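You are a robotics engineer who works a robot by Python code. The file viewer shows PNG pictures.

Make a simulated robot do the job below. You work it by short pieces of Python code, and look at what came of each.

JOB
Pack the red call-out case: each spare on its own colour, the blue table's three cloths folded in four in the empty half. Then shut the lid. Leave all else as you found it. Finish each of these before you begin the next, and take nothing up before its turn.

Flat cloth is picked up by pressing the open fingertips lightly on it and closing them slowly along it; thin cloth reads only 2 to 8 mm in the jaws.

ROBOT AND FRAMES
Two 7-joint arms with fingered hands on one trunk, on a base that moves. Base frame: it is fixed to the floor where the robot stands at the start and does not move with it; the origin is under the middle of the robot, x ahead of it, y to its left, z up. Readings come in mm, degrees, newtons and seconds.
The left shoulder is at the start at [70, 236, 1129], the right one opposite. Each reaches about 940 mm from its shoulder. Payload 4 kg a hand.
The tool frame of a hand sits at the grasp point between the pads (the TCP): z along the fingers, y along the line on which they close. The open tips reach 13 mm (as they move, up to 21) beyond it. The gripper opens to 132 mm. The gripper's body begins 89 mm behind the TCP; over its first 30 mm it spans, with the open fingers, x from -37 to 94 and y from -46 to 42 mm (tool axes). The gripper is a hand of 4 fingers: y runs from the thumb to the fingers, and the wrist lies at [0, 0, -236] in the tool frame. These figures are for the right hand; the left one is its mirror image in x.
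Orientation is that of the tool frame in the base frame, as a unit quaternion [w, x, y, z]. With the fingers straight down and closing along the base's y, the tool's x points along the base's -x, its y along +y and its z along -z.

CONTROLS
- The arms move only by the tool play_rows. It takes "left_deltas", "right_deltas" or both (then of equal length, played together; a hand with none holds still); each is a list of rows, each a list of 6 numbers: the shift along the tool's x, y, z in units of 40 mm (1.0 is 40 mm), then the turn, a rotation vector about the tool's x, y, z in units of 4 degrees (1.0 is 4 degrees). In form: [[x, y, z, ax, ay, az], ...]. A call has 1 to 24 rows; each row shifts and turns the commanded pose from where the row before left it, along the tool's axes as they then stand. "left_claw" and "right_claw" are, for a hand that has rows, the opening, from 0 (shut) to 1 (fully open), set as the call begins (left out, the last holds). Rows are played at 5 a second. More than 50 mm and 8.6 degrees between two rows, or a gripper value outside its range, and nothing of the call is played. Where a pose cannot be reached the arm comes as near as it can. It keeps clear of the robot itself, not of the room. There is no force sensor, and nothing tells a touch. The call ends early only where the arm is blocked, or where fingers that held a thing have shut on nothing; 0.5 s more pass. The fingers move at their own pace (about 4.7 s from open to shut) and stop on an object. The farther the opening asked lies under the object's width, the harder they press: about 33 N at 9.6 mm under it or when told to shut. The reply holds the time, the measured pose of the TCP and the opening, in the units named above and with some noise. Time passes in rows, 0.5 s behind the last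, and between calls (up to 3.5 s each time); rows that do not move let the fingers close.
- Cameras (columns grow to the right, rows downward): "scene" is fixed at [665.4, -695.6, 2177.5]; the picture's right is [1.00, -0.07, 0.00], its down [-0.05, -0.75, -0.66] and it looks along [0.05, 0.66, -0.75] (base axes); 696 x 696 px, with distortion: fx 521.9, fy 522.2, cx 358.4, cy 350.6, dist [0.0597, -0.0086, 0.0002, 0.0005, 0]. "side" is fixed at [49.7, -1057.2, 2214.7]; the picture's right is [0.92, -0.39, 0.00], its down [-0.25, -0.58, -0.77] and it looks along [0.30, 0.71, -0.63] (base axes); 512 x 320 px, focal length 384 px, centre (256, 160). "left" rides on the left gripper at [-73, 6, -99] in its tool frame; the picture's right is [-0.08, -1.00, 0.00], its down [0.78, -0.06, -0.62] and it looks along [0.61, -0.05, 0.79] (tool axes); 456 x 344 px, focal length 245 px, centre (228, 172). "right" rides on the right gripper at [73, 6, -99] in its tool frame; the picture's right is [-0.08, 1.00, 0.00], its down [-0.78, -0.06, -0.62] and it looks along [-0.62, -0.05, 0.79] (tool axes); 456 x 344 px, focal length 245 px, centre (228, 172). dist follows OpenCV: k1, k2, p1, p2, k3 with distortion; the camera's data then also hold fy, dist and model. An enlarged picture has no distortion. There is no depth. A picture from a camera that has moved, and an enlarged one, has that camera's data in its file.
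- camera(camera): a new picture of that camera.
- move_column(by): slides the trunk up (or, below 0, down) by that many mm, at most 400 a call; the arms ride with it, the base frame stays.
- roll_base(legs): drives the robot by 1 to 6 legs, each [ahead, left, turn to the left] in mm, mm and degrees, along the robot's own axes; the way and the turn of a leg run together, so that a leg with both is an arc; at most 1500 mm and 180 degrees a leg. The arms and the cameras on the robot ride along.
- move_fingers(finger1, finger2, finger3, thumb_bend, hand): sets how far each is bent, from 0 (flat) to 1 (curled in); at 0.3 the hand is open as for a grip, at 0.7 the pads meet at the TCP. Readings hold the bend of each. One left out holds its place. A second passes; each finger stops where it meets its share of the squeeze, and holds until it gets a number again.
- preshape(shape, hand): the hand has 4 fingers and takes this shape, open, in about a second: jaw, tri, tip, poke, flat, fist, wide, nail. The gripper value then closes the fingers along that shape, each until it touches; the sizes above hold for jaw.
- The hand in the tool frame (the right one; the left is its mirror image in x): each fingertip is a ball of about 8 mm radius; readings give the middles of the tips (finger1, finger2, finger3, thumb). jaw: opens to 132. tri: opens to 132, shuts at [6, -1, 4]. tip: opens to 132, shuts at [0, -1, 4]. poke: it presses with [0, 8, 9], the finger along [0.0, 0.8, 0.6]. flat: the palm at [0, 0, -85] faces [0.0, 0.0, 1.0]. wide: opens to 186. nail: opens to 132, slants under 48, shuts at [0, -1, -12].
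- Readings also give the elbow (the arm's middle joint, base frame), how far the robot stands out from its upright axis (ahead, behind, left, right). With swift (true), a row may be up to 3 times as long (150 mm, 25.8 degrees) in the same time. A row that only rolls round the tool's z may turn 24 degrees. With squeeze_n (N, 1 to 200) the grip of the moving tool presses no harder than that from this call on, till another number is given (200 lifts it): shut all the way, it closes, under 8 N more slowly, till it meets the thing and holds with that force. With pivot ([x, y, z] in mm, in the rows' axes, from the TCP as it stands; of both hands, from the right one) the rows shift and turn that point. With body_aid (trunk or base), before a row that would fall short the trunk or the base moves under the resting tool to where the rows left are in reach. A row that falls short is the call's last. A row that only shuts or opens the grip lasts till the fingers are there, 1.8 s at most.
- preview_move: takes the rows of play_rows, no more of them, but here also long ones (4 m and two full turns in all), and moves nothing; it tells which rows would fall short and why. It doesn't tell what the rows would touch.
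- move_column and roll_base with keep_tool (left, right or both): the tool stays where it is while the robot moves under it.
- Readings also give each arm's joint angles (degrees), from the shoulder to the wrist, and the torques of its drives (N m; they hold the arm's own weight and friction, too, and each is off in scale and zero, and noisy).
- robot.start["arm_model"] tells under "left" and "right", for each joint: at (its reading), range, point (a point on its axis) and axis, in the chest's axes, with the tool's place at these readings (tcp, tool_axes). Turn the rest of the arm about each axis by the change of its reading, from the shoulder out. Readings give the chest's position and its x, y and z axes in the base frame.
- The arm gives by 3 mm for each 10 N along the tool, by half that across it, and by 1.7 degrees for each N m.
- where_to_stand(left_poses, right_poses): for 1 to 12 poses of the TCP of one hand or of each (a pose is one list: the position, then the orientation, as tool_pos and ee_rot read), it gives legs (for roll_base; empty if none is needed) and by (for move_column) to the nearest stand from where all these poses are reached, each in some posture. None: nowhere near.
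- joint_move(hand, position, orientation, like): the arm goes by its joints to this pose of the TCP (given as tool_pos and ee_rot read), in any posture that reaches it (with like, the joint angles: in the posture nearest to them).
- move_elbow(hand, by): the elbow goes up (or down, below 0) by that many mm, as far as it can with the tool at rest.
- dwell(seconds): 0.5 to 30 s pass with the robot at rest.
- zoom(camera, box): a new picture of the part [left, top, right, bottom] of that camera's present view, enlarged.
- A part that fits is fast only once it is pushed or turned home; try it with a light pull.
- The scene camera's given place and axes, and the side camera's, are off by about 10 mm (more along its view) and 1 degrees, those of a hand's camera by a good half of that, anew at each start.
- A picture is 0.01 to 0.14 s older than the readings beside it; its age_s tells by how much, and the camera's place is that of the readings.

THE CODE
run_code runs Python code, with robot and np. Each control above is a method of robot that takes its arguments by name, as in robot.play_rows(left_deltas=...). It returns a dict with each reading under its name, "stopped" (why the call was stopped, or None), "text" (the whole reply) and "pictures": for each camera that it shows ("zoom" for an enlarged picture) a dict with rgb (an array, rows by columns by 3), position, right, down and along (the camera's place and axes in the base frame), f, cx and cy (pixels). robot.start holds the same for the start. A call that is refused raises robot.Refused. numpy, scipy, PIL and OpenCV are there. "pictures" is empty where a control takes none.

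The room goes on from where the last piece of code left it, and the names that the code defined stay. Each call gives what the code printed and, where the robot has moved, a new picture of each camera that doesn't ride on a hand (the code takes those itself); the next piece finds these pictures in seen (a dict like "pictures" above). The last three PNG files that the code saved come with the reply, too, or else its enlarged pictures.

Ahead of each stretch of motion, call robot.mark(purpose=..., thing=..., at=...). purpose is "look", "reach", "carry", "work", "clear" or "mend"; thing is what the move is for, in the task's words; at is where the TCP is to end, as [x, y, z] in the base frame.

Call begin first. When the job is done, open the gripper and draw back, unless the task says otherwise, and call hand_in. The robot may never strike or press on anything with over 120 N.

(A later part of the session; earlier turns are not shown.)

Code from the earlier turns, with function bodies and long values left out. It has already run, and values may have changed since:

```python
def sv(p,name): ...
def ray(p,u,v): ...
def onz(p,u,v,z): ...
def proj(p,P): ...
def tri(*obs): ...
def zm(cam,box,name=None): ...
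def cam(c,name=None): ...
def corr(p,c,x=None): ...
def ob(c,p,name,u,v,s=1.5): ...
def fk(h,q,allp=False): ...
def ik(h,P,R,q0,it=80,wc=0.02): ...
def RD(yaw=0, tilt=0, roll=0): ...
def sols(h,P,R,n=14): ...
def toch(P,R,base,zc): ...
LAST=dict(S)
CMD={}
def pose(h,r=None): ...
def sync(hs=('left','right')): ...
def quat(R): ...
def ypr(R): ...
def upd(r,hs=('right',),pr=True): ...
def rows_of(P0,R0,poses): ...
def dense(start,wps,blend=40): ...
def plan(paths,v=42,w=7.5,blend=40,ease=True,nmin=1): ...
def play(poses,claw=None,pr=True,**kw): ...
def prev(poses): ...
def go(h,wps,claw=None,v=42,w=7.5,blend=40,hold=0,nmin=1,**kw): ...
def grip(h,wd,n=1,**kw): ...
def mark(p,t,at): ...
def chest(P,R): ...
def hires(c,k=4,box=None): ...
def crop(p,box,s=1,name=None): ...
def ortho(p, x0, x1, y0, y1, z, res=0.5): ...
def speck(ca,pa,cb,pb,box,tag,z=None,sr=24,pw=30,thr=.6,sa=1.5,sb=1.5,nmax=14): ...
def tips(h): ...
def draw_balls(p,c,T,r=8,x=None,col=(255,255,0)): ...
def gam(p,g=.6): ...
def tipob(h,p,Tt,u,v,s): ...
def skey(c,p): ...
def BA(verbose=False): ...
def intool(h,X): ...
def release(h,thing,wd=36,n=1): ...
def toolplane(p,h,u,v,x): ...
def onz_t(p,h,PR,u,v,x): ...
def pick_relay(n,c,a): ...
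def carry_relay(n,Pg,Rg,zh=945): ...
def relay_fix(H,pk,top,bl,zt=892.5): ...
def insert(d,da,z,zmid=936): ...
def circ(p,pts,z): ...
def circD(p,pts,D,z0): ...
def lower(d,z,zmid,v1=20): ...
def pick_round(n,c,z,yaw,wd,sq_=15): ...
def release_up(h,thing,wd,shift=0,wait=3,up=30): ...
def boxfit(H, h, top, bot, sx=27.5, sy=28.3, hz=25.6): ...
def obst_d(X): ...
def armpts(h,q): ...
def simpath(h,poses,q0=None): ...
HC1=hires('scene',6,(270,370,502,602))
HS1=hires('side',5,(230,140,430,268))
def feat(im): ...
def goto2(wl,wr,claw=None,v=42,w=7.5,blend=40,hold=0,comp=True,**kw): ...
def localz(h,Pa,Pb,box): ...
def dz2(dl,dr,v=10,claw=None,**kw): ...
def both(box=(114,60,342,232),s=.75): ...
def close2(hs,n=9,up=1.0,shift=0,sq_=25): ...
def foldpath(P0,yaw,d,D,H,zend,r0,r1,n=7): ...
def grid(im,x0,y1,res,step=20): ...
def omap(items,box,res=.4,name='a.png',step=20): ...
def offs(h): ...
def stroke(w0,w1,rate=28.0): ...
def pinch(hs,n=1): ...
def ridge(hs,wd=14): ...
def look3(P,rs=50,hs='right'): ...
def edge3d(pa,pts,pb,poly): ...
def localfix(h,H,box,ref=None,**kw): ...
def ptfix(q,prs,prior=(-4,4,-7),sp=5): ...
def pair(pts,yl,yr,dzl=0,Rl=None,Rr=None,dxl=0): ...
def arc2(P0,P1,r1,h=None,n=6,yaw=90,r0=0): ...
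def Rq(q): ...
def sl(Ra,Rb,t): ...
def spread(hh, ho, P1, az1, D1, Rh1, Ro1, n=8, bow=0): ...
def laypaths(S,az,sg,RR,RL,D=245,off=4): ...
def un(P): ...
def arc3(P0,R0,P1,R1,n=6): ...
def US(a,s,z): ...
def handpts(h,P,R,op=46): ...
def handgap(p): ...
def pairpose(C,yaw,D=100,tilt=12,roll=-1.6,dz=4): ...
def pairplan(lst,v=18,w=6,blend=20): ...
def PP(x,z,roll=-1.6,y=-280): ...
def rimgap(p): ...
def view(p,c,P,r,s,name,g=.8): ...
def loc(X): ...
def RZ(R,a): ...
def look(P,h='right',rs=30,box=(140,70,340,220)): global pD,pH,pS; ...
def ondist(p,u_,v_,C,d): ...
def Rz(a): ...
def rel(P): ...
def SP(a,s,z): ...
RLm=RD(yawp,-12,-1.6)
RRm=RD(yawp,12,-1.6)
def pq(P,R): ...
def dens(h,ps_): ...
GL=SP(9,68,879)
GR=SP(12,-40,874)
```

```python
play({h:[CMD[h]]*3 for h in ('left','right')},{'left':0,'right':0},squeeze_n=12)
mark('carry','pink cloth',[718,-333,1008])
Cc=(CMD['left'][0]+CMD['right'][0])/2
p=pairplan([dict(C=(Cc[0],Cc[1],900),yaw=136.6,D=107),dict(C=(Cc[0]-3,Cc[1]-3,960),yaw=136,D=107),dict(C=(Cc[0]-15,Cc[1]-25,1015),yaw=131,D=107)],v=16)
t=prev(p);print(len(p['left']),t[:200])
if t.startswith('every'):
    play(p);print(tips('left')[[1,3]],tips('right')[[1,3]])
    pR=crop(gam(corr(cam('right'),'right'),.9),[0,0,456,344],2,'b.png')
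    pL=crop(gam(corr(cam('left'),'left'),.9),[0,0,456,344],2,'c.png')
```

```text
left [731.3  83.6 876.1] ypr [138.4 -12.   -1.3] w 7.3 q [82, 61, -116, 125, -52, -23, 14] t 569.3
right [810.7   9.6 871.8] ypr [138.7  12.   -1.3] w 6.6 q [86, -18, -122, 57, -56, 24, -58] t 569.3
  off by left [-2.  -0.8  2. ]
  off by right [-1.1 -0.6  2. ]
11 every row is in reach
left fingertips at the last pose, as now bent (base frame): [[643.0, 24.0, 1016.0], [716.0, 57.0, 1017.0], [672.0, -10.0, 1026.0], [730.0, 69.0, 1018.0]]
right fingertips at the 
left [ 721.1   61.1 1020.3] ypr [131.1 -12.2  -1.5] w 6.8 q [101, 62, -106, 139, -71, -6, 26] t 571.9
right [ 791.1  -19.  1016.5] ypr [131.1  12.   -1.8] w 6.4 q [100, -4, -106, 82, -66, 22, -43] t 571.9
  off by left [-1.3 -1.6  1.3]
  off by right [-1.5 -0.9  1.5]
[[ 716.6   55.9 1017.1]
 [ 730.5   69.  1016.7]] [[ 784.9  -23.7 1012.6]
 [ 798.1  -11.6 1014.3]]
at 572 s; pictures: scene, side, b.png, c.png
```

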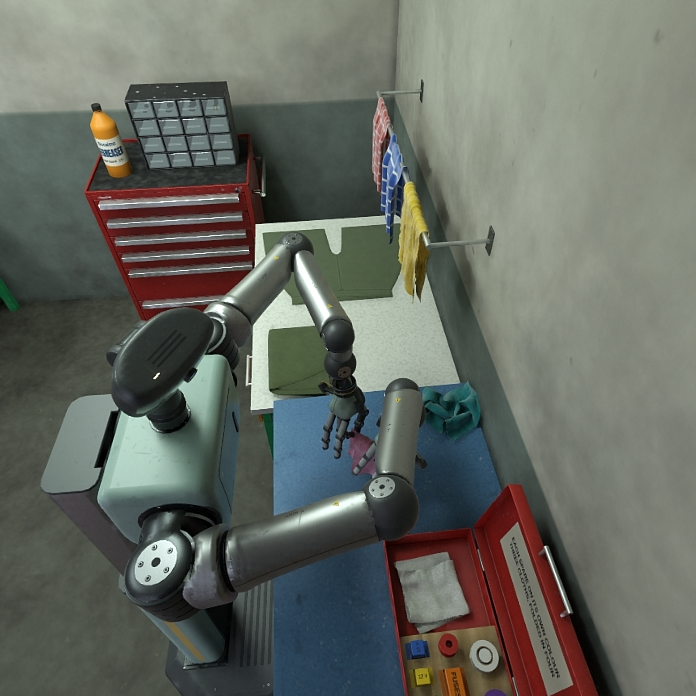

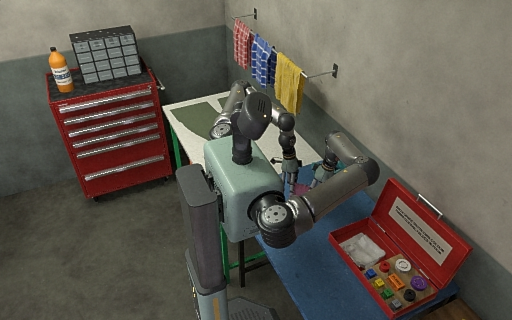

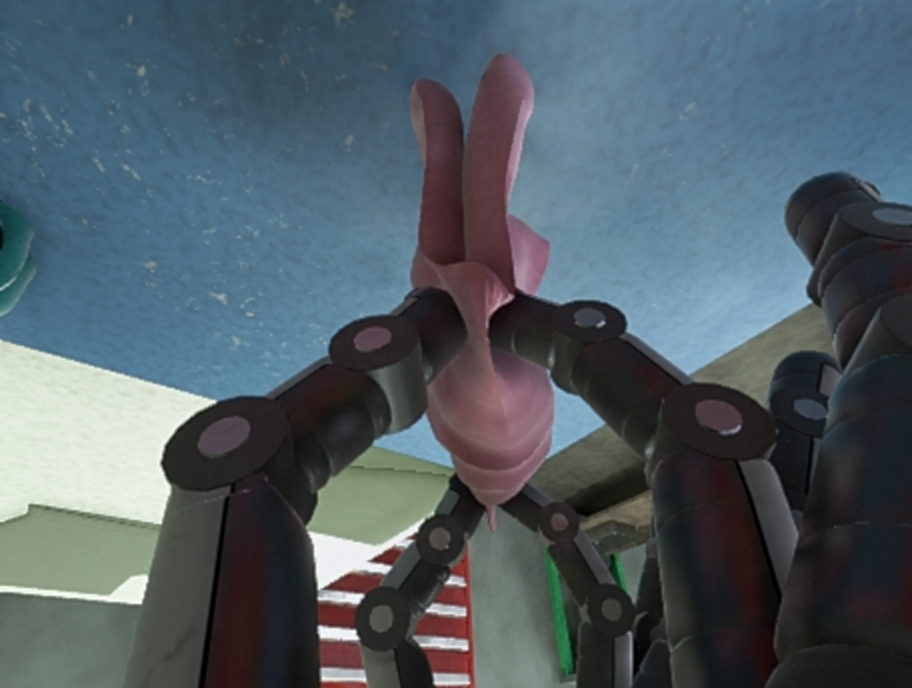

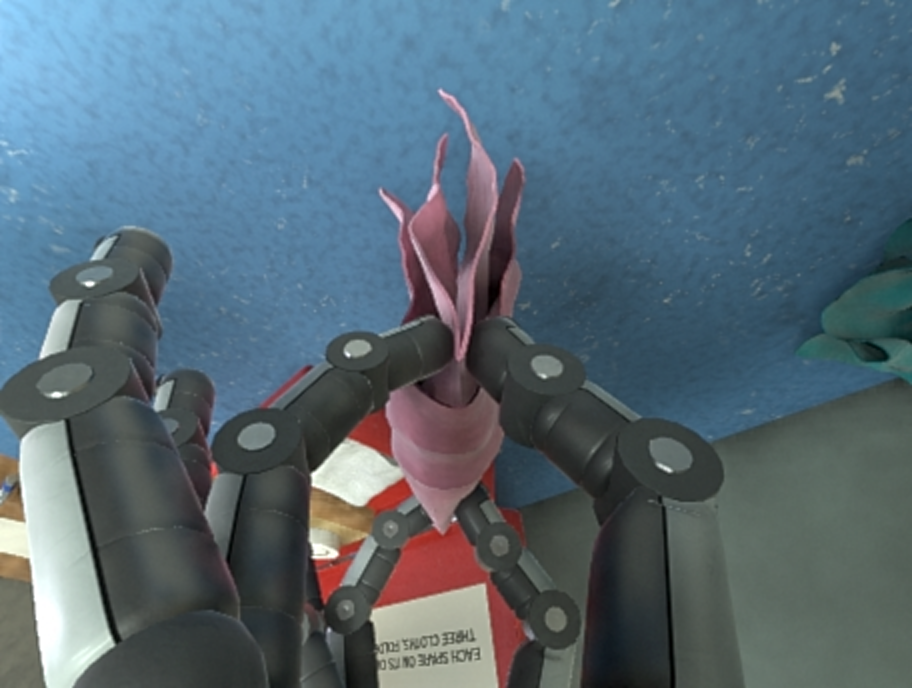

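```python
def PP(x,z,roll=-1.6,y=-281,D=106): return dict(C=(x,y,z),yaw=92,D=D,roll=roll)
p=pairplan([dict(C=(735,-70,1018),yaw=116,D=107),dict(C=(718,-180,1014),yaw=100,D=106),PP(718,1010)],v=24,blend=40)
t=prev(p);print(len(p['left']),t[:200]);print(handgap(p))
if t.startswith('every'):
    play(p)
    P=np.array([850,-285,900.])
    q=corr(cam('scene'),'scene');uu,vv=proj(q,P);pS=corr(zm('scene',[uu-70,vv-70,uu+70,vv+70]),'scene');sv(gam(pS,.9),'a.png')
    pR=crop(gam(corr(cam('right'),'right'),.9),[0,0,456,344],2,'b.png')
    pL=crop(gam(corr(cam('left'),'left'),.9),[0,0,456,344],2,'c.png')
```

```text
15 every row is in reach
left fingertips at the last pose, as now bent (base frame): [[634.0, -209.0, 1009.0], [708.0, -230.0, 1010.0], [636.0, -255.0, 1018.0], [727.0, -229.0, 1011.0]]
right fingertips 
[33, 32, 32, 32, 33, 32, 32, 31, 32, 32, 32, 32, 32, 32, 32]
left [ 714.2 -229.2 1014.6] ypr [ 92.2 -11.8  -1.5] w 6.8 q [97, 9, -101, 114, -67, 0, 17] t 577.6
right [ 719.1 -334.9 1010.2] ypr [92.2 12.2 -1.6] w 6.2 q [99, 56, -106, 132, -70, 3, -17] t 577.6
  off by left [-2.  -1.2  0.6]
at 578 s; pictures: scene, side, a.png, b.png, c.png
```

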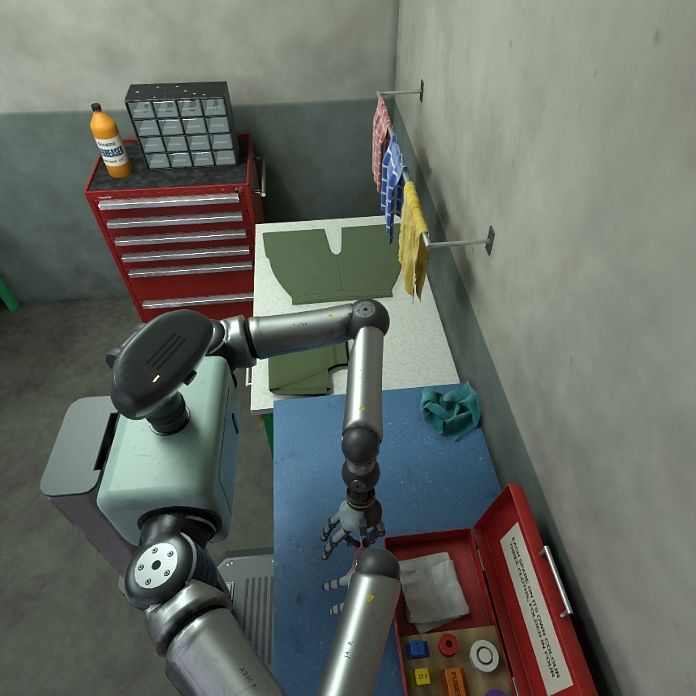

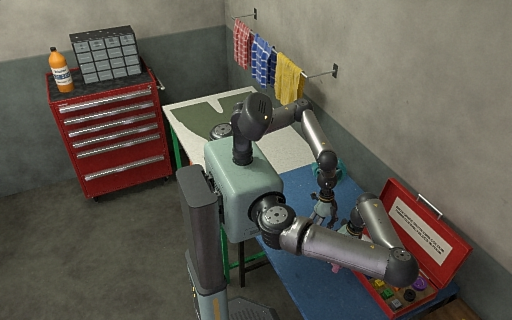

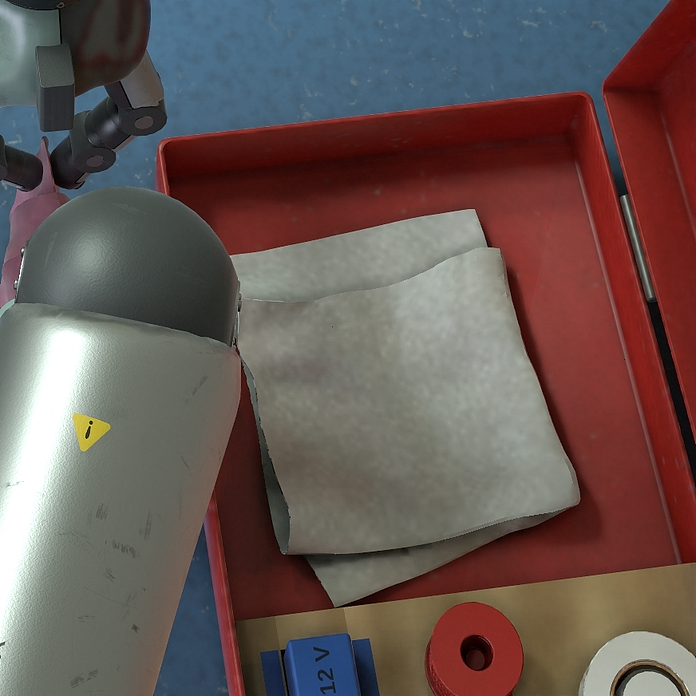

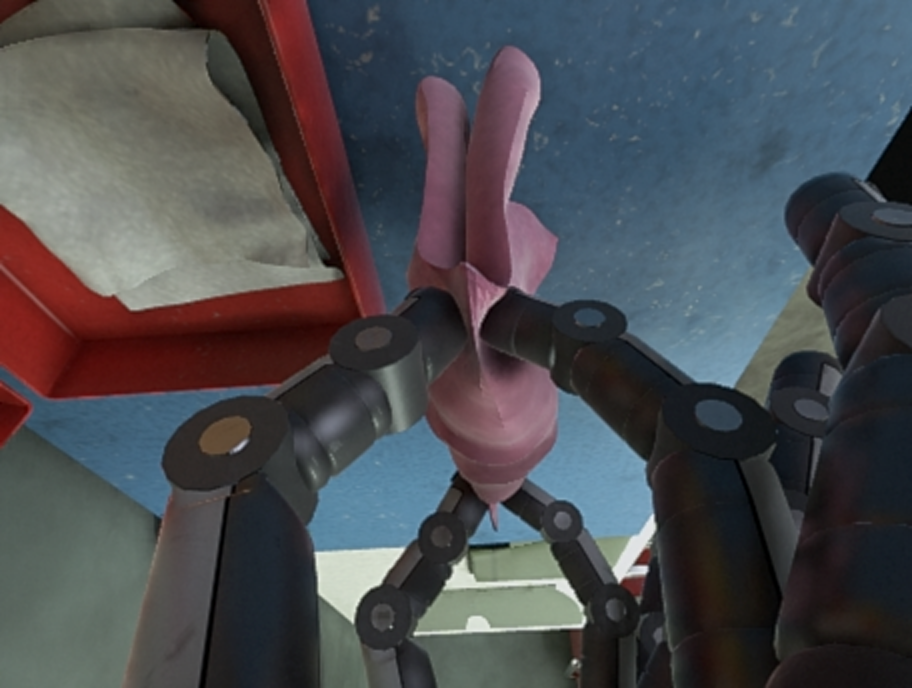

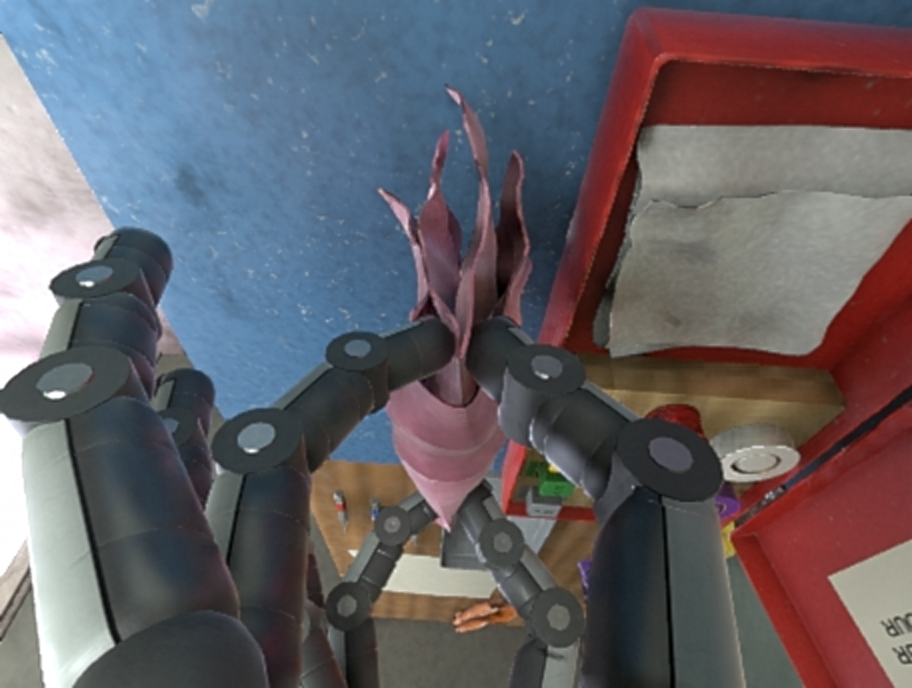

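```python
print(tri((pS,285,552),(pR,212,30),(pL,612,355)));print(tri((pS,579,497),(pL,810,352)));print(tri((pS,476,209),(pR,133,311)),tri((pS,499,248),(pR,105,296)))
print('rim NW',tri((pS,160,143),(pL,636,12)))
inn=[PP(765,1001,-8),PP(805,973,-20),PP(835,943,-27),PP(865,923,-25),PP(895,913,-15),PP(920,906,-5)]
p=pairplan(inn,v=16);t=prev(p);print(len(p['left']),t[:400],rimgap(p),min(handgap(p)))
```

```text
(array([ 812.7, -363.4,  891.1]), [3.8, 7.8, 11.5])
(array([ 948.6, -349.3,  887.1]), [2.3, 2.3])
(array([ 927. , -210.1,  872.9]), [1.4, 1.4]) (array([ 932.7, -230. ,  877.3]), [3.2, 3.2])
rim NW (array([ 771.2, -175.3,  894.3]), [2.4, 2.4])
16 every row is in reach
left fingertips at the last pose, as now bent (base frame): [[836.0, -208.0, 911.0], [910.0, -230.0, 908.0], [838.0, -253.0, 919.0], [929.0, -229.0, 907.0]]
right fingertips at the last pose, as now bent (base frame): [[845.0, -360.0, 904.0], [912.0, -334.0, 903.0], [833.0, -317.0, 919.0], [931.0, -334.0, 904.0]] 24.7 27
at 578 s; pictures: scene, side
```

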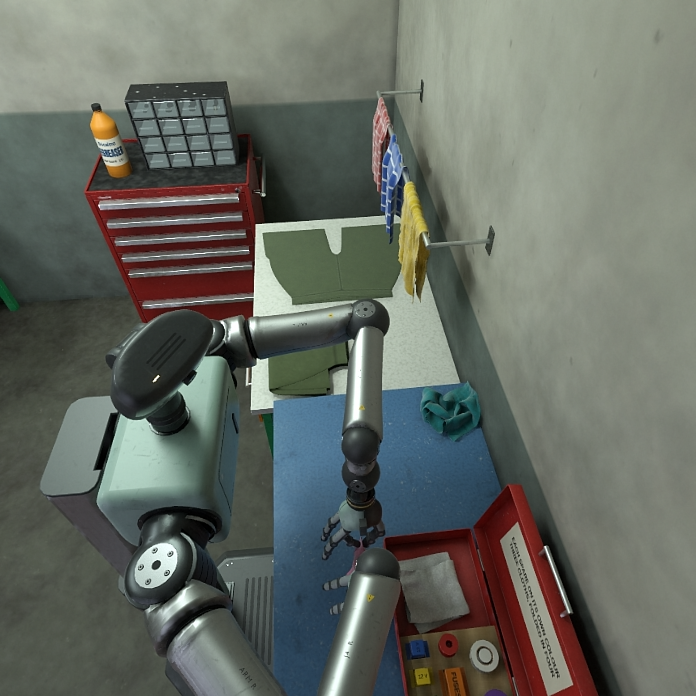

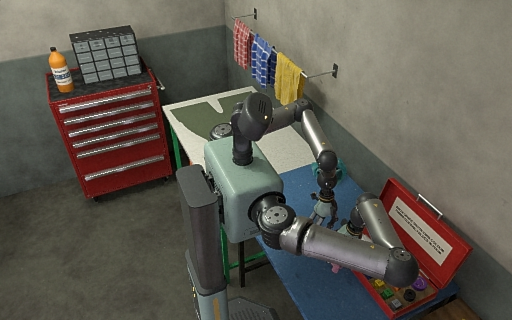

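```python
inn=[PP(765,1001,-8),PP(805,973,-20),PP(835,945,-27),PP(865,927,-25),PP(898,920,-17),PP(930,913,-6)]
p=pairplan(inn,v=16);t=prev(p);print(len(p['left']),t[:100],rimgap(p))
mark('carry','pink cloth',[932,-334,913])
if t.startswith('every'):
    play(p)
    q=corr(cam('side'),'side');uu,vv=proj(q,P);pD=crop(gam(corr(zm('side',[uu-56,vv-35,uu+56,vv+35]),'side'),.8),[0,0,512,320],2,'a.png')
    pR=crop(gam(corr(cam('right'),'right'),.9),[0,0,456,344],2,'b.png')
    pL=crop(gam(corr(cam('left'),'left'),.9),[0,0,456,344],2,'c.png')
```

```text
16 every row is in reach
left fingertips at the last pose, as now bent (base frame): [[847.0, -208.0, 9 31.3
left [ 926.8 -228.8  918.4] ypr [ 91.9 -11.9  -5.9] w 4.6 q [89, -6, -118, 53, -58, 26, -23] t 582.1
right [ 930.8 -334.6  914.2] ypr [91.9 12.  -5.9] w 4.8 q [93, 27, -121, 72, -58, 24, -44] t 582.1
  off by left [-1.4 -0.8  1.4]
at 582 s; pictures: scene, side, a.png, b.png, c.png
```

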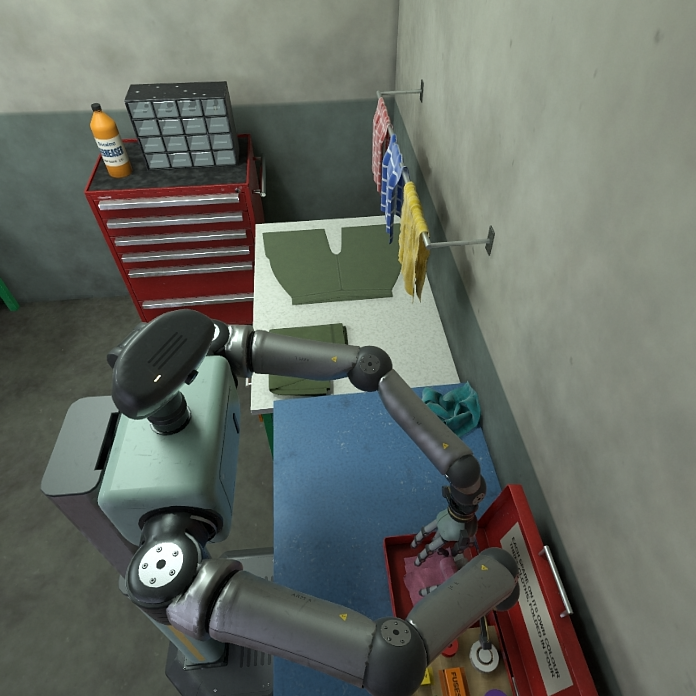

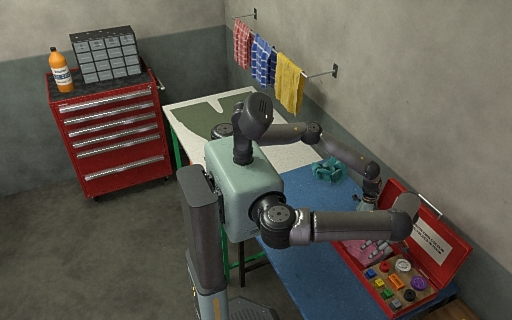

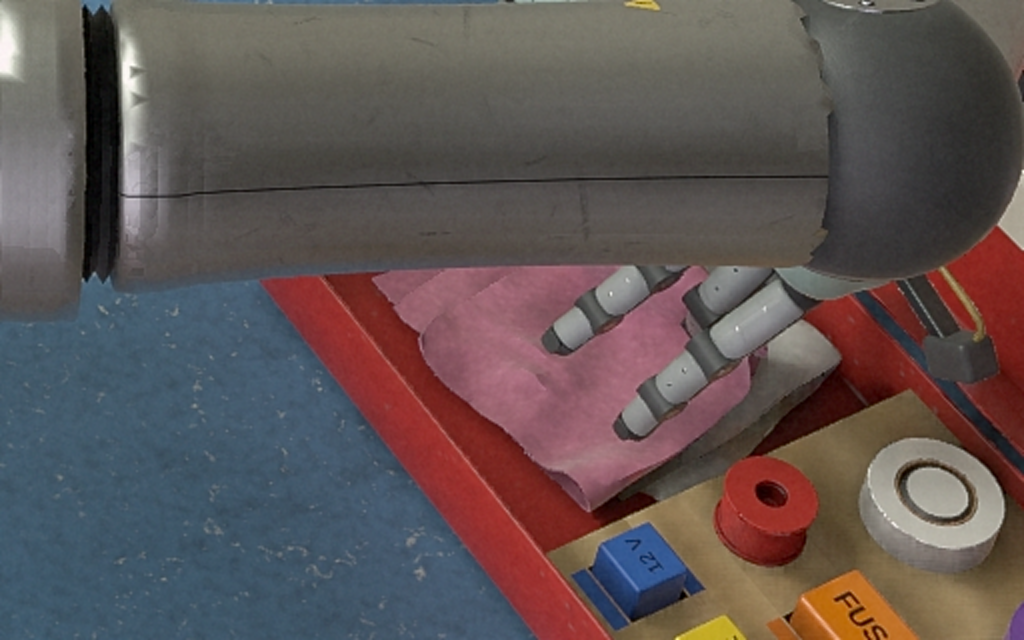

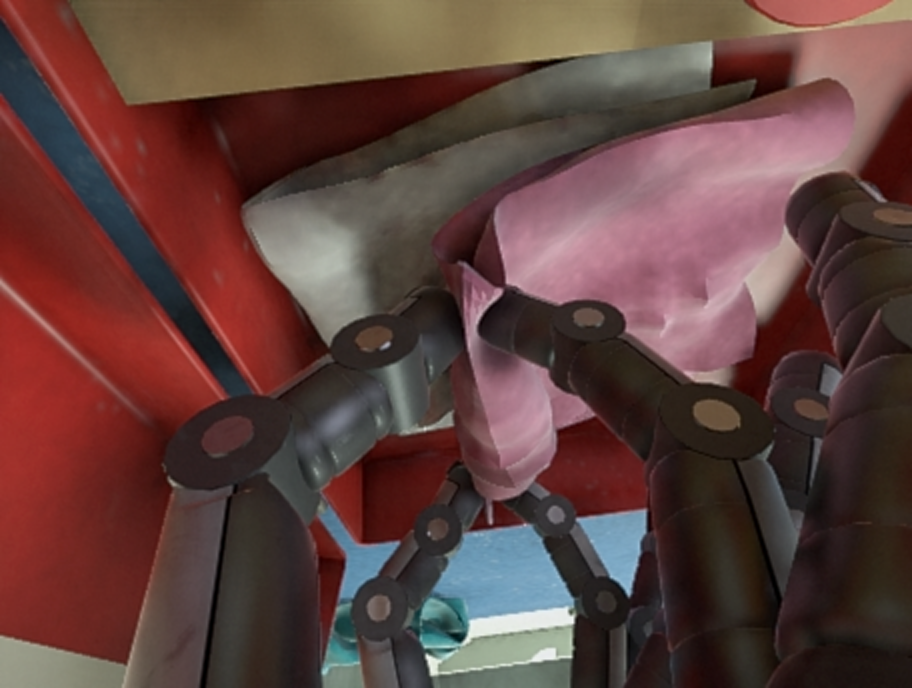

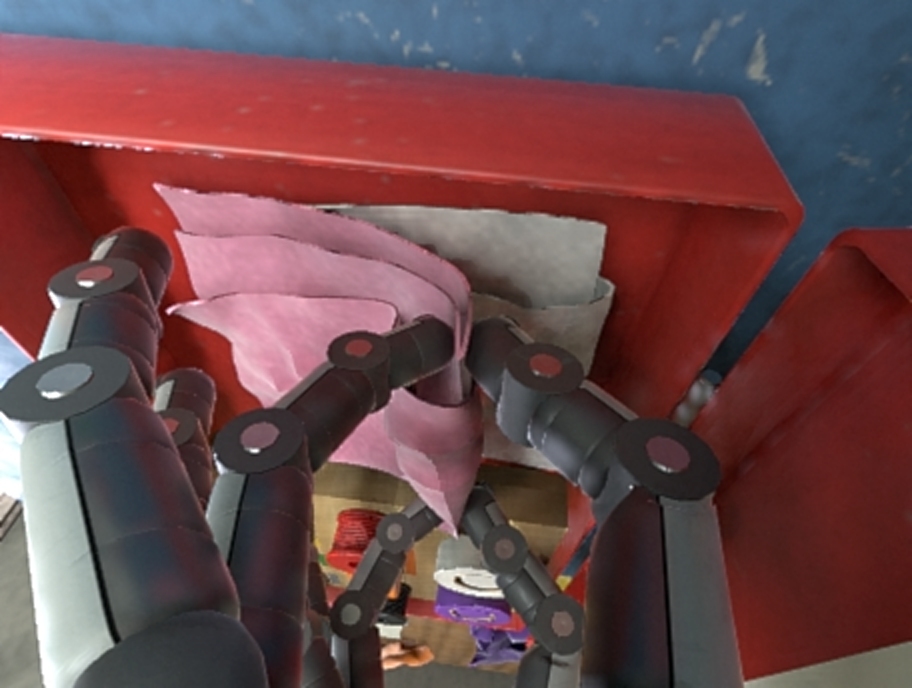

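```python
mark('clear','pink cloth',[905,-350,1020])
sq=[(931,912,-3),(932,912,0),(932,913,2),(933,914,4),(934,916,6),(935,918,7),(937,921,8),(938,927,9),(938,938,9),(936,954,8),(930,976,6),(920,1000,3),(905,1022,0)]
ps=[pairpose((x,-281,z),92,106+max(0,min(34,(z-945)*.5)),roll=r) for x,z,r in sq]
p={'left':[q[0] for q in ps],'right':[q[1] for q in ps]};t=prev(p);print(t[:100])
if t.startswith('every'):
    play(p,{'left':42,'right':42})
    q=corr(cam('side'),'side');uu,vv=proj(q,P);pD=crop(gam(corr(zm('side',[uu-56,vv-35,uu+56,vv+35]),'side'),.8),[0,0,512,320],2,'a.png')
    pR=crop(gam(corr(cam('right'),'right'),.9),[0,0,456,344],2,'b.png')
    pL=crop(gam(corr(cam('left'),'left'),.9),[0,0,456,344],2,'c.png')
```

```text
every row is in reach
left fingertips at the last pose, as now bent (base frame): [[820.0, -193.0, 1
left [ 900.7 -211.3 1027.1] ypr [ 91.9 -11.8   0.4] w 41.1 q [100, 7, -107, 80, -64, 15, -12] t 585.3
right [ 905.9 -351.5 1022.8] ypr [92.1 12.   0.2] w 42.0 q [104, 40, -114, 93, -65, 17, -38] t 585.3
  off by left [-1.9 -0.3  1.1]
at 585 s; pictures: scene, side, a.png, b.png, c.png
```

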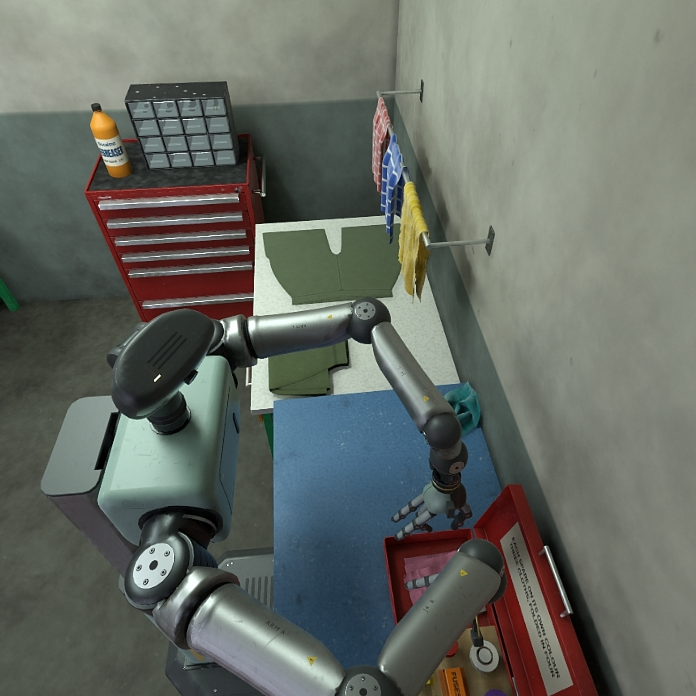

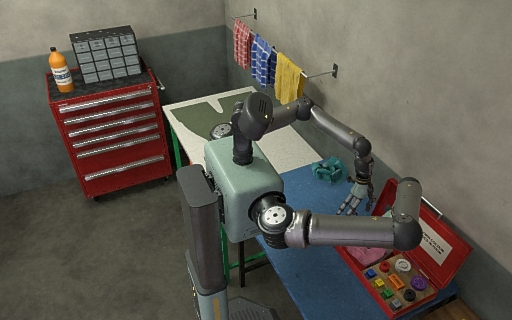

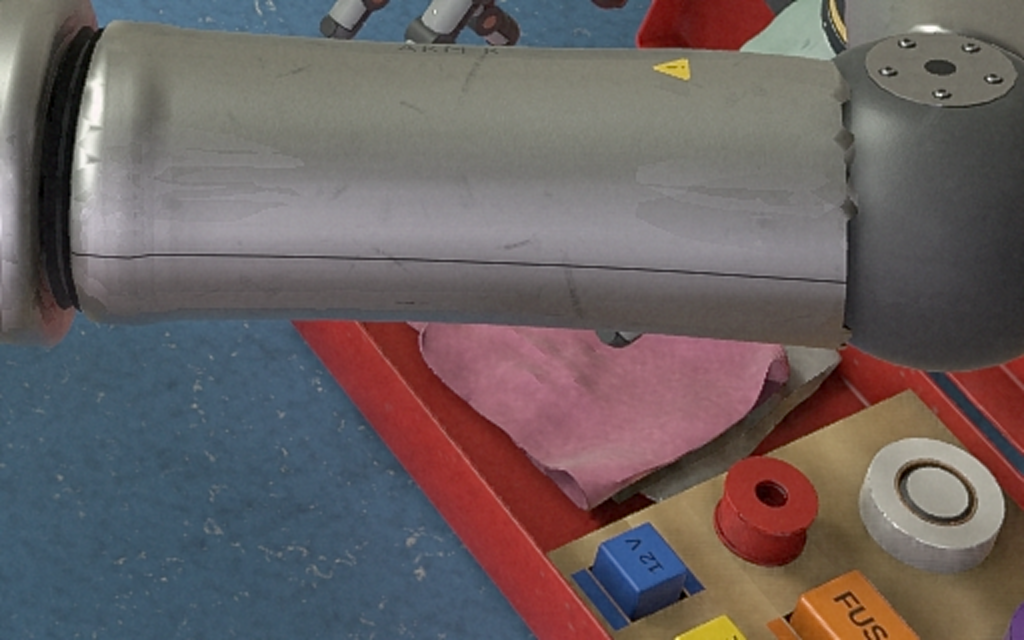

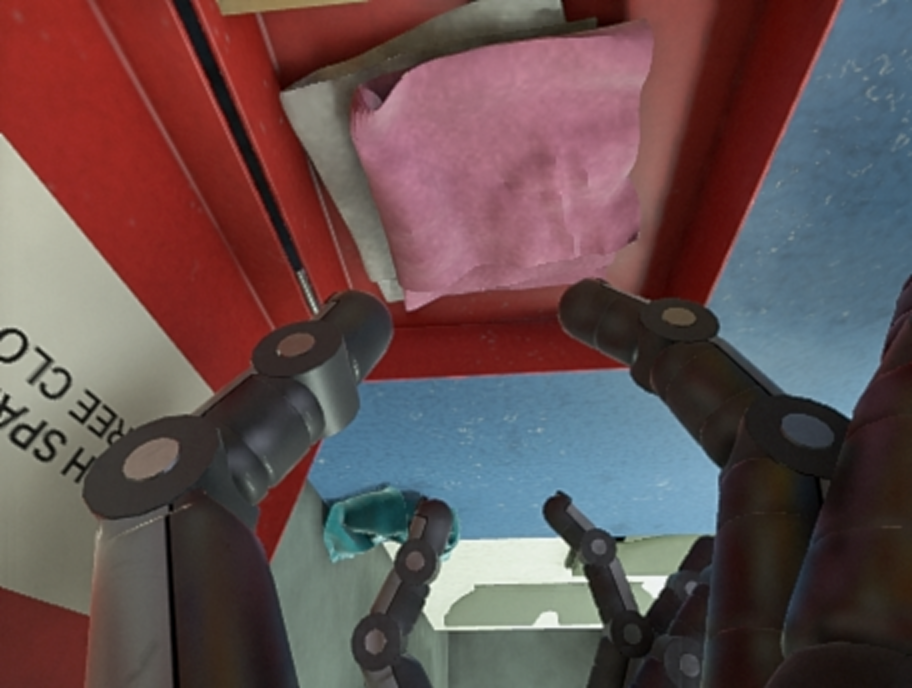

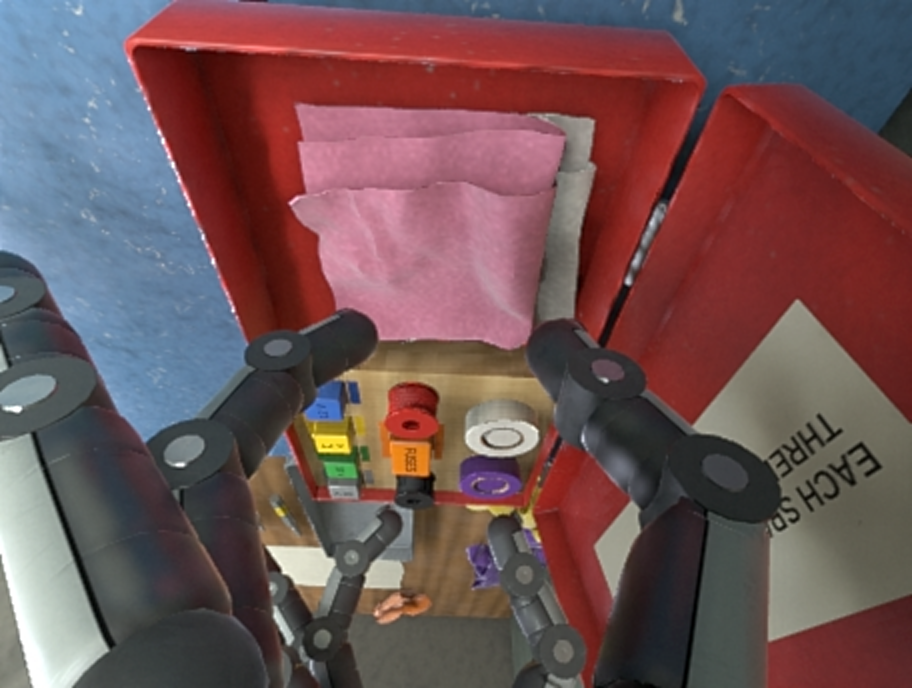

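```python
print('pink far-right',tri((pR,357,92),(pL,525,347),(pD,785,365)))
print('pink far-left',tri((pR,407,309),(pL,565,134)),'near top',tri((pR,637,237),(pL,290,204)))
print('white corner',tri((pR,280,92),(pD,840,360)))
for q in ((297,103),(300,142),(565,134),(594,118)): print(onz(pL,*q,883))
print(onz(pR,647,21,885),onz(pD,590,510,880))
view(HC1,'scene',[1020,210,880],330,1,'a.png');view(HS1,'side',[1020,210,880],200,2,'b.png');print(HC1['rgb'].shape,HS1['rgb'].shape)
```

```text
pink far-right (array([ 953.3, -353.1,  897.6]), [4.3, 7.2, 4.0])
pink far-left (array([ 949.6, -214.1,  885.2]), [2.2, 2.2]) near top (array([ 814.4, -267. ,  886. ]), [0.9, 0.9])
white corner (array([ 987.2, -349.7,  879.8]), [0.0, 0.0])
[ 826.2 -213.6  883. ]
[ 824.9 -232.5  883. ]
[ 952.5 -215.3  883. ]
[ 963.9 -206.4  883. ]
[ 833.9 -371.6  885. ] [ 830.2 -372.1  880. ]
(1392, 1392, 3) (640, 1024, 3)
at 585 s; pictures: a.png, b.png
```

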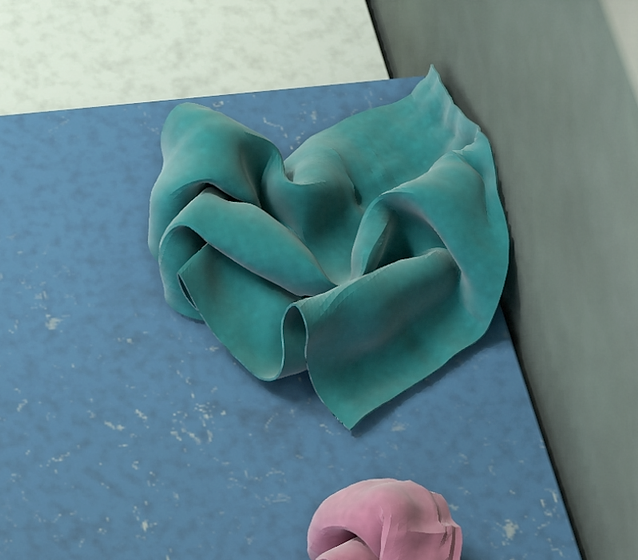

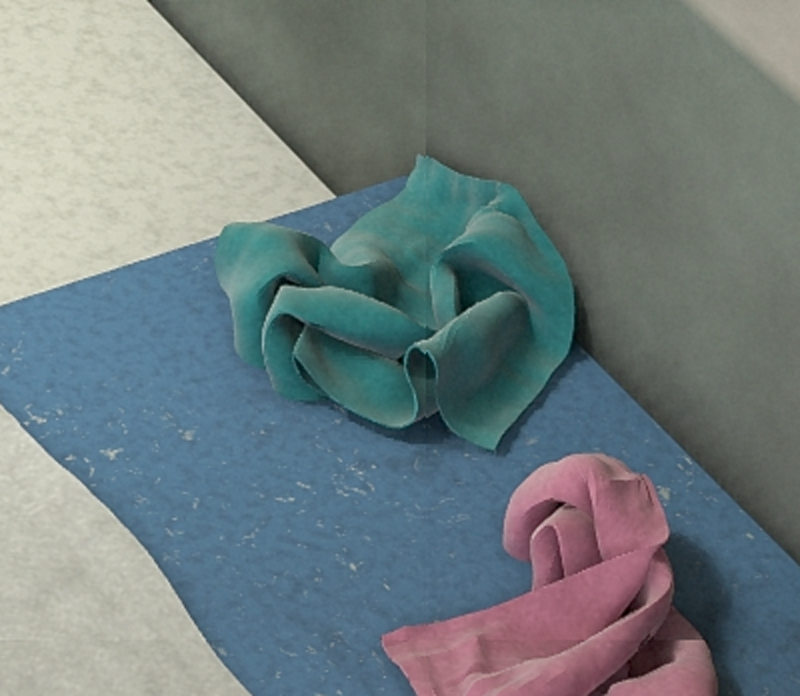

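```python
P=np.array([1000,135,875.])
q=corr(cam('side'),'side');uu,vv=proj(q,P);pD=crop(gam(corr(zm('side',[uu-24,vv-15,uu+24,vv+15]),'side'),.8),[0,0,512,320],2,'b.png')
pS=view(HC1,'scene',P,110,4,'a.png');pD1=view(HS1,'side',P,100,4,'c.png')
```

```text
at 585 s; pictures: b.png, a.png, c.png
```

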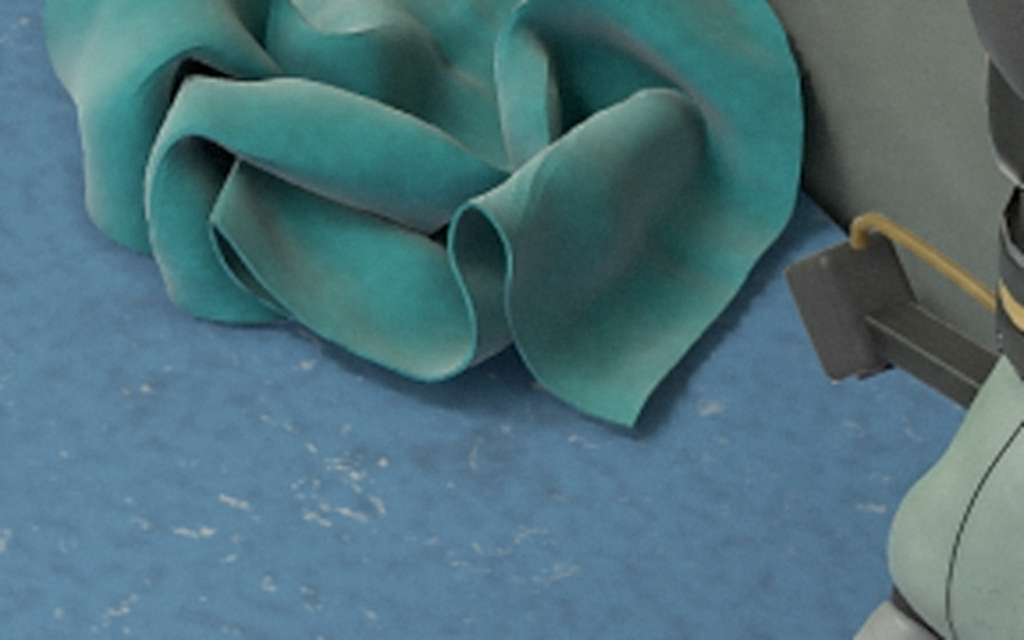

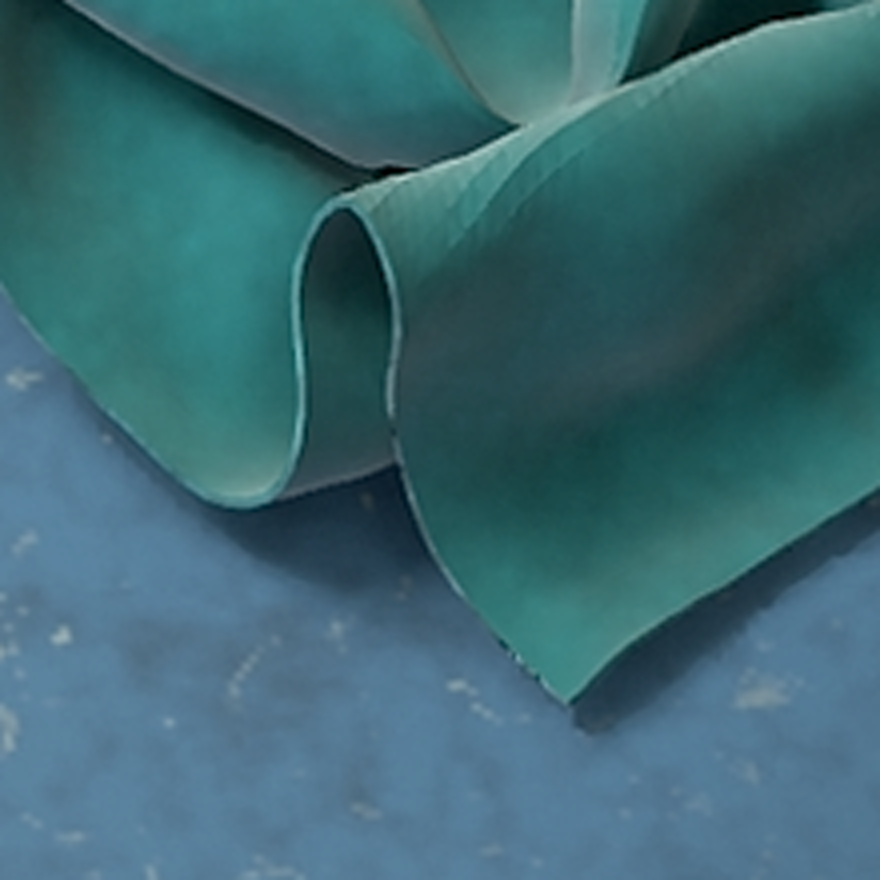

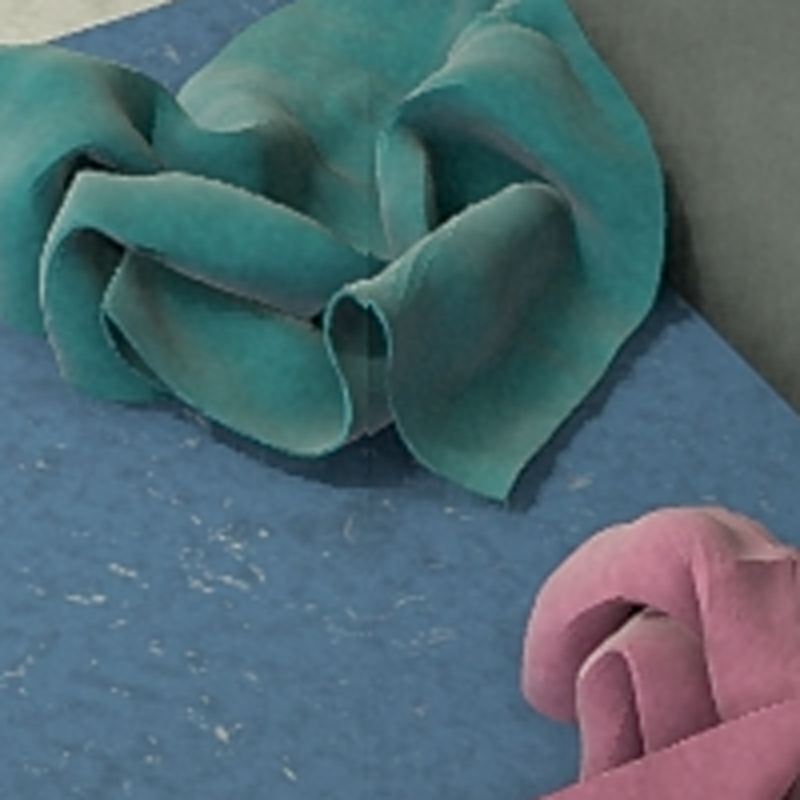

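```python
print('E',tri((pS,568,703),(pD,633,428)))
polyD=[(633,428),(590,412),(545,388),(520,355),(508,315),(510,270),(500,230),(472,204),(453,230),(455,265),(472,310),(472,355),(440,380),(380,365),(300,325)]
print('rising');edge3d(pS,[(520,660),(470,605),(430,545),(403,470),(392,400),(397,330),(382,250)],pD,polyD[:8])
print('top',tri((pS,342,203),(pD,472,204)))
print('other leg');edge3d(pS,[(302,260),(300,340),(298,440),(275,492)],pD,polyD[7:13]);edge3d(pS,[(235,505),(170,470),(80,380)],pD,polyD[11:])
print('+x edge');edge3d(pS,[(620,655),(700,600),(790,545),(875,490)],pD,[(633,428),(655,390),(700,335),(750,275),(790,215),(803,150)])
print('ridge');edge3d(pS,[(420,172),(520,125),(640,75),(780,22)],pD,[(472,204),(520,170),(570,130),(620,102),(660,88)])
```

```text
E (array([1011.1,  104.3,  862.6]), [0.1, 0.1])
rising
(520, 660) [1006.6  111.2  862.2] [0.0, 0.0]
(470, 605) [1002.   119.3  862.5] [0.0, 0.0]
(430, 545) [998.3 127.  864.3] [0.0, 0.0]
(403, 470) [995.3 133.4 871.6] [0.0, 0.0]
(392, 400) [993.2 136.3 882.7] [0.0, 0.0]
(397, 330) [992.7 138.5 894.7] [0.0, 0.0]
(382, 250) [991.1 144.7 902.7] [0.1, 0.1]
top (array([986.3, 148. , 908.2]), [0.2, 0.2])
other leg
(302, 260) [982.2 147.1 898.2] [0.0, 0.0]
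(300, 340) [981.8 141.1 890. ] [0.0, 0.0]
(298, 440) [981.2 133.  880.5] [0.0, 0.0]
(275, 492) [976.9 125.9 880.7] [0.2, 0.2]
(235, 505) [972.  124.8 879.7] [0.0, 0.0]
(170, 470) [967.6 137.5 868.7] [0.0, 0.0]
(80, 380) [959.2 152.4 867.2] [0.0, 0.0]
+x edge
(620, 655) [1017.2  107.   868.5] [0.0, 0.0]
(700, 600) [1029.6  116.5  864.4] [0.0, 0.0]
(790, 545) [1048.7  137.6  841.8] [0.0, 0.0]
(875, 490) [1062.7  148.5  835.9] [0.0, 0.0]
ridge
(420, 172) [998.9 158.6 898.4] [0.0, 0.0]
(520, 125) [1016.1  173.7  884.9] [0.0, 0.0]
(640, 75) [1031.6  177.8  888. ] [0.0, 0.0]
(780, 22) [1052.4  188.4  881.9] [0.0, 0.0]
at 585 s; pictures: none, as the robot has not moved
```

```python
RLt=RD(40,25,-10);Gt=np.array([996,153,900.])
pre=Gt-RLt[:,2]*55
p=plan({'left':[(np.array([925,-40,1025.]),sl(CMD['left'][1],RLt,.5)),(pre+[-10,-20,25],sl(CMD['left'][1],RLt,.95)),(pre,RLt)]},v=38,w=7.5,blend=50)
t=prev(p);print(len(p['left']),t[:300])
mark('reach','teal cloth',list(Gt))
if t.startswith('every'):
    play(p,{'left':26})
    pL=crop(gam(corr(cam('left'),'left'),.9),[0,0,456,344],2,'c.png')
    pL2=crop(gam(corr(zm('left',[140,50,320,186]),'left'),.9),[0,0,456,344],2,'b.png')
    for X in ([986.3,148,908.2],[1011,104,862.6]): print(proj(pL,np.array(X)),proj(pL2,np.array(X)))
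```

```text
11 every row is in reach
left fingertips at the last pose, as now bent (base frame): [[926.0, 212.0, 987.0], [964.0, 153.0, 951.0], [894.0, 185.0, 968.0], [1006.0, 110.0, 942.0]]
left [983.9 129.6 950.8] ypr [40.2 25.1 -9.8] w 25.3 q [100, 18, -130, 77, -69, -6, -78] t 588.6
  off by left [-0.7 -1.4  1.7]
[441.9 283.4] [410.1 464. ]
[566.3 312.9] [724.9 538.6]
at 589 s; pictures: scene, side, c.png, b.png
```

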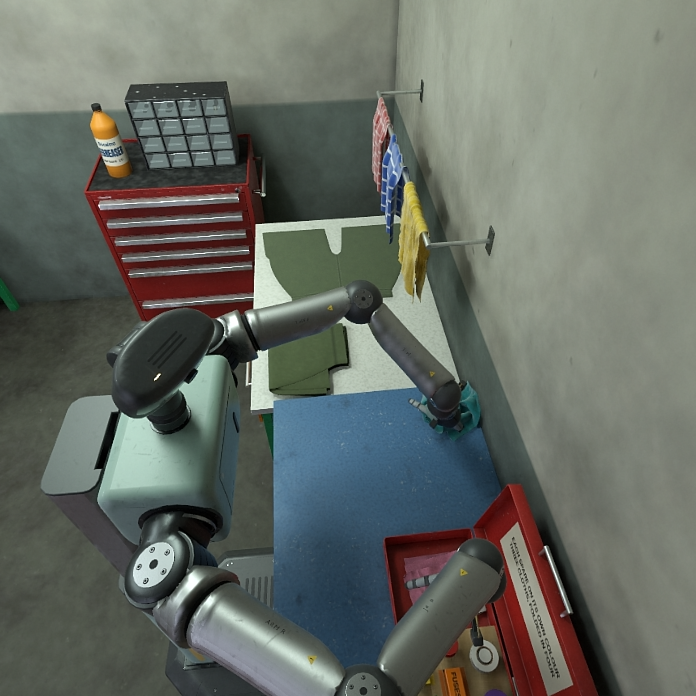

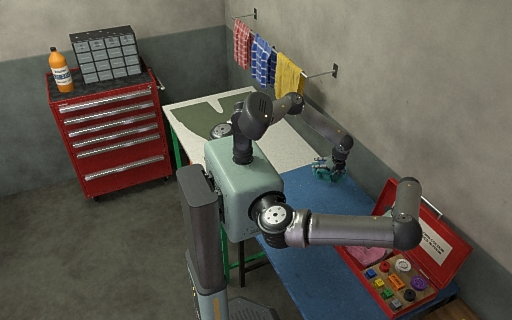

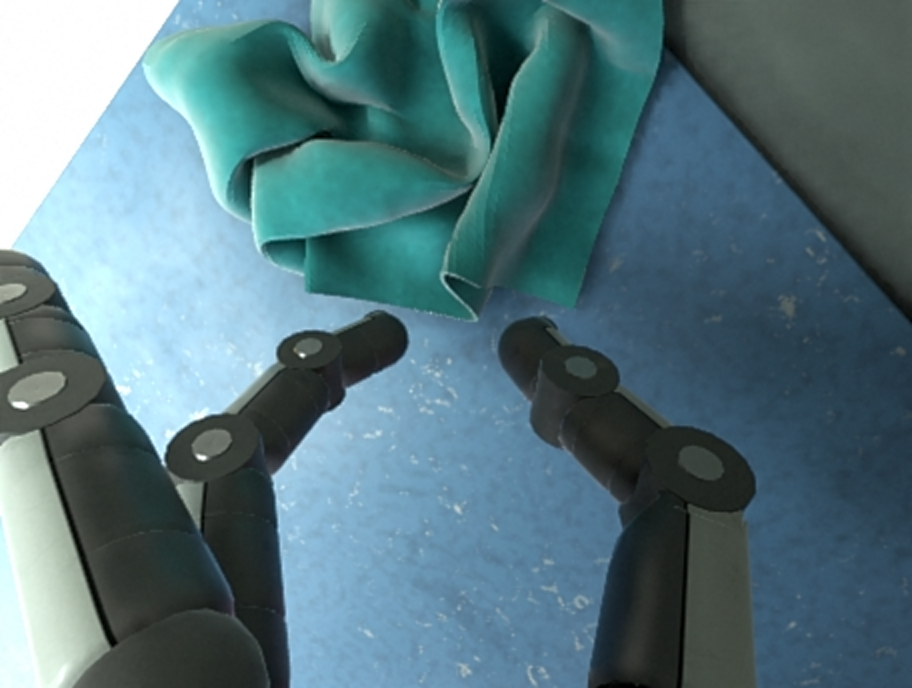

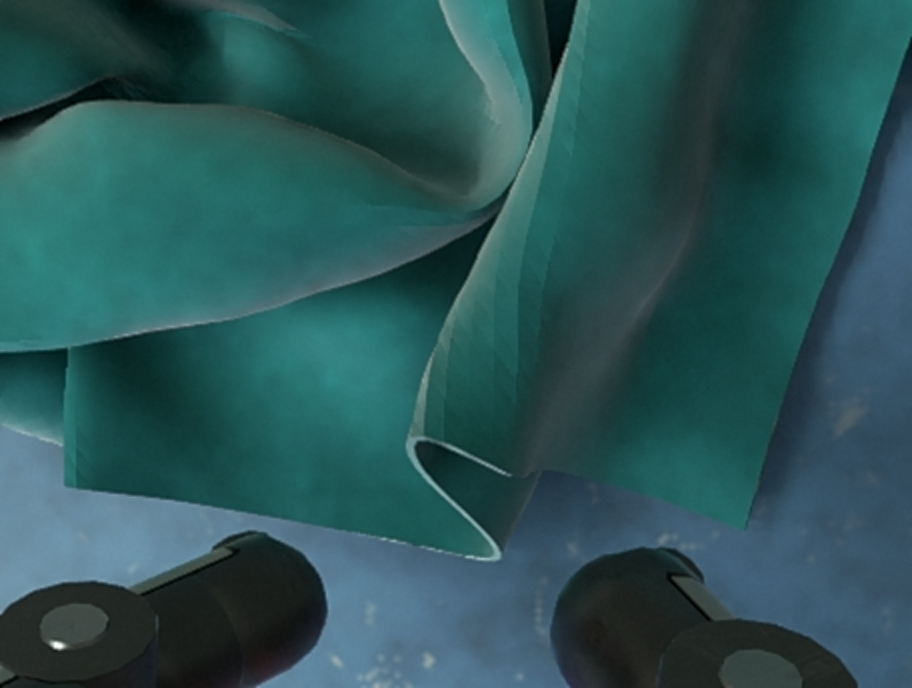

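```python
Gt=np.array([1000.5,150.5,899.])
go('left',[(Gt-RLt[:,2]*25+[0,2,0],RLt),(Gt,RLt)],v=14,blend=10)
grip('left',0,2,squeeze_n=12);print(tips('left'))
pL=crop(gam(corr(cam('left'),'left'),.9),[0,0,456,344],2,'c.png')
q=corr(cam('side'),'side');uu,vv=proj(q,Gt);pD=crop(gam(corr(zm('side',[uu-40,vv-25,uu+40,vv+25]),'side'),.8),[0,0,512,320],2,'b.png')
```

```text
left [1000.3  149.4  900.9] ypr [40.2 25.  -9.9] w 25.3 q [91, 19, -125, 66, -68, -11, -87] t 590.1
  off by left [-0.2 -1.1  1.9]
left [1000.   149.1  901.1] ypr [40.3 25.  -9.7] w 0.0 q [91, 19, -125, 67, -68, -11, -86] t 592.4
  off by left [-0.5 -1.4  2.1]
[[ 953.8  225.1  925.2]
 [ 995.2  159.5  896.1]
 [ 921.9  198.2  907. ]
 [1006.   145.6  895.4]]
at 592 s; pictures: scene, side, c.png, b.png
```

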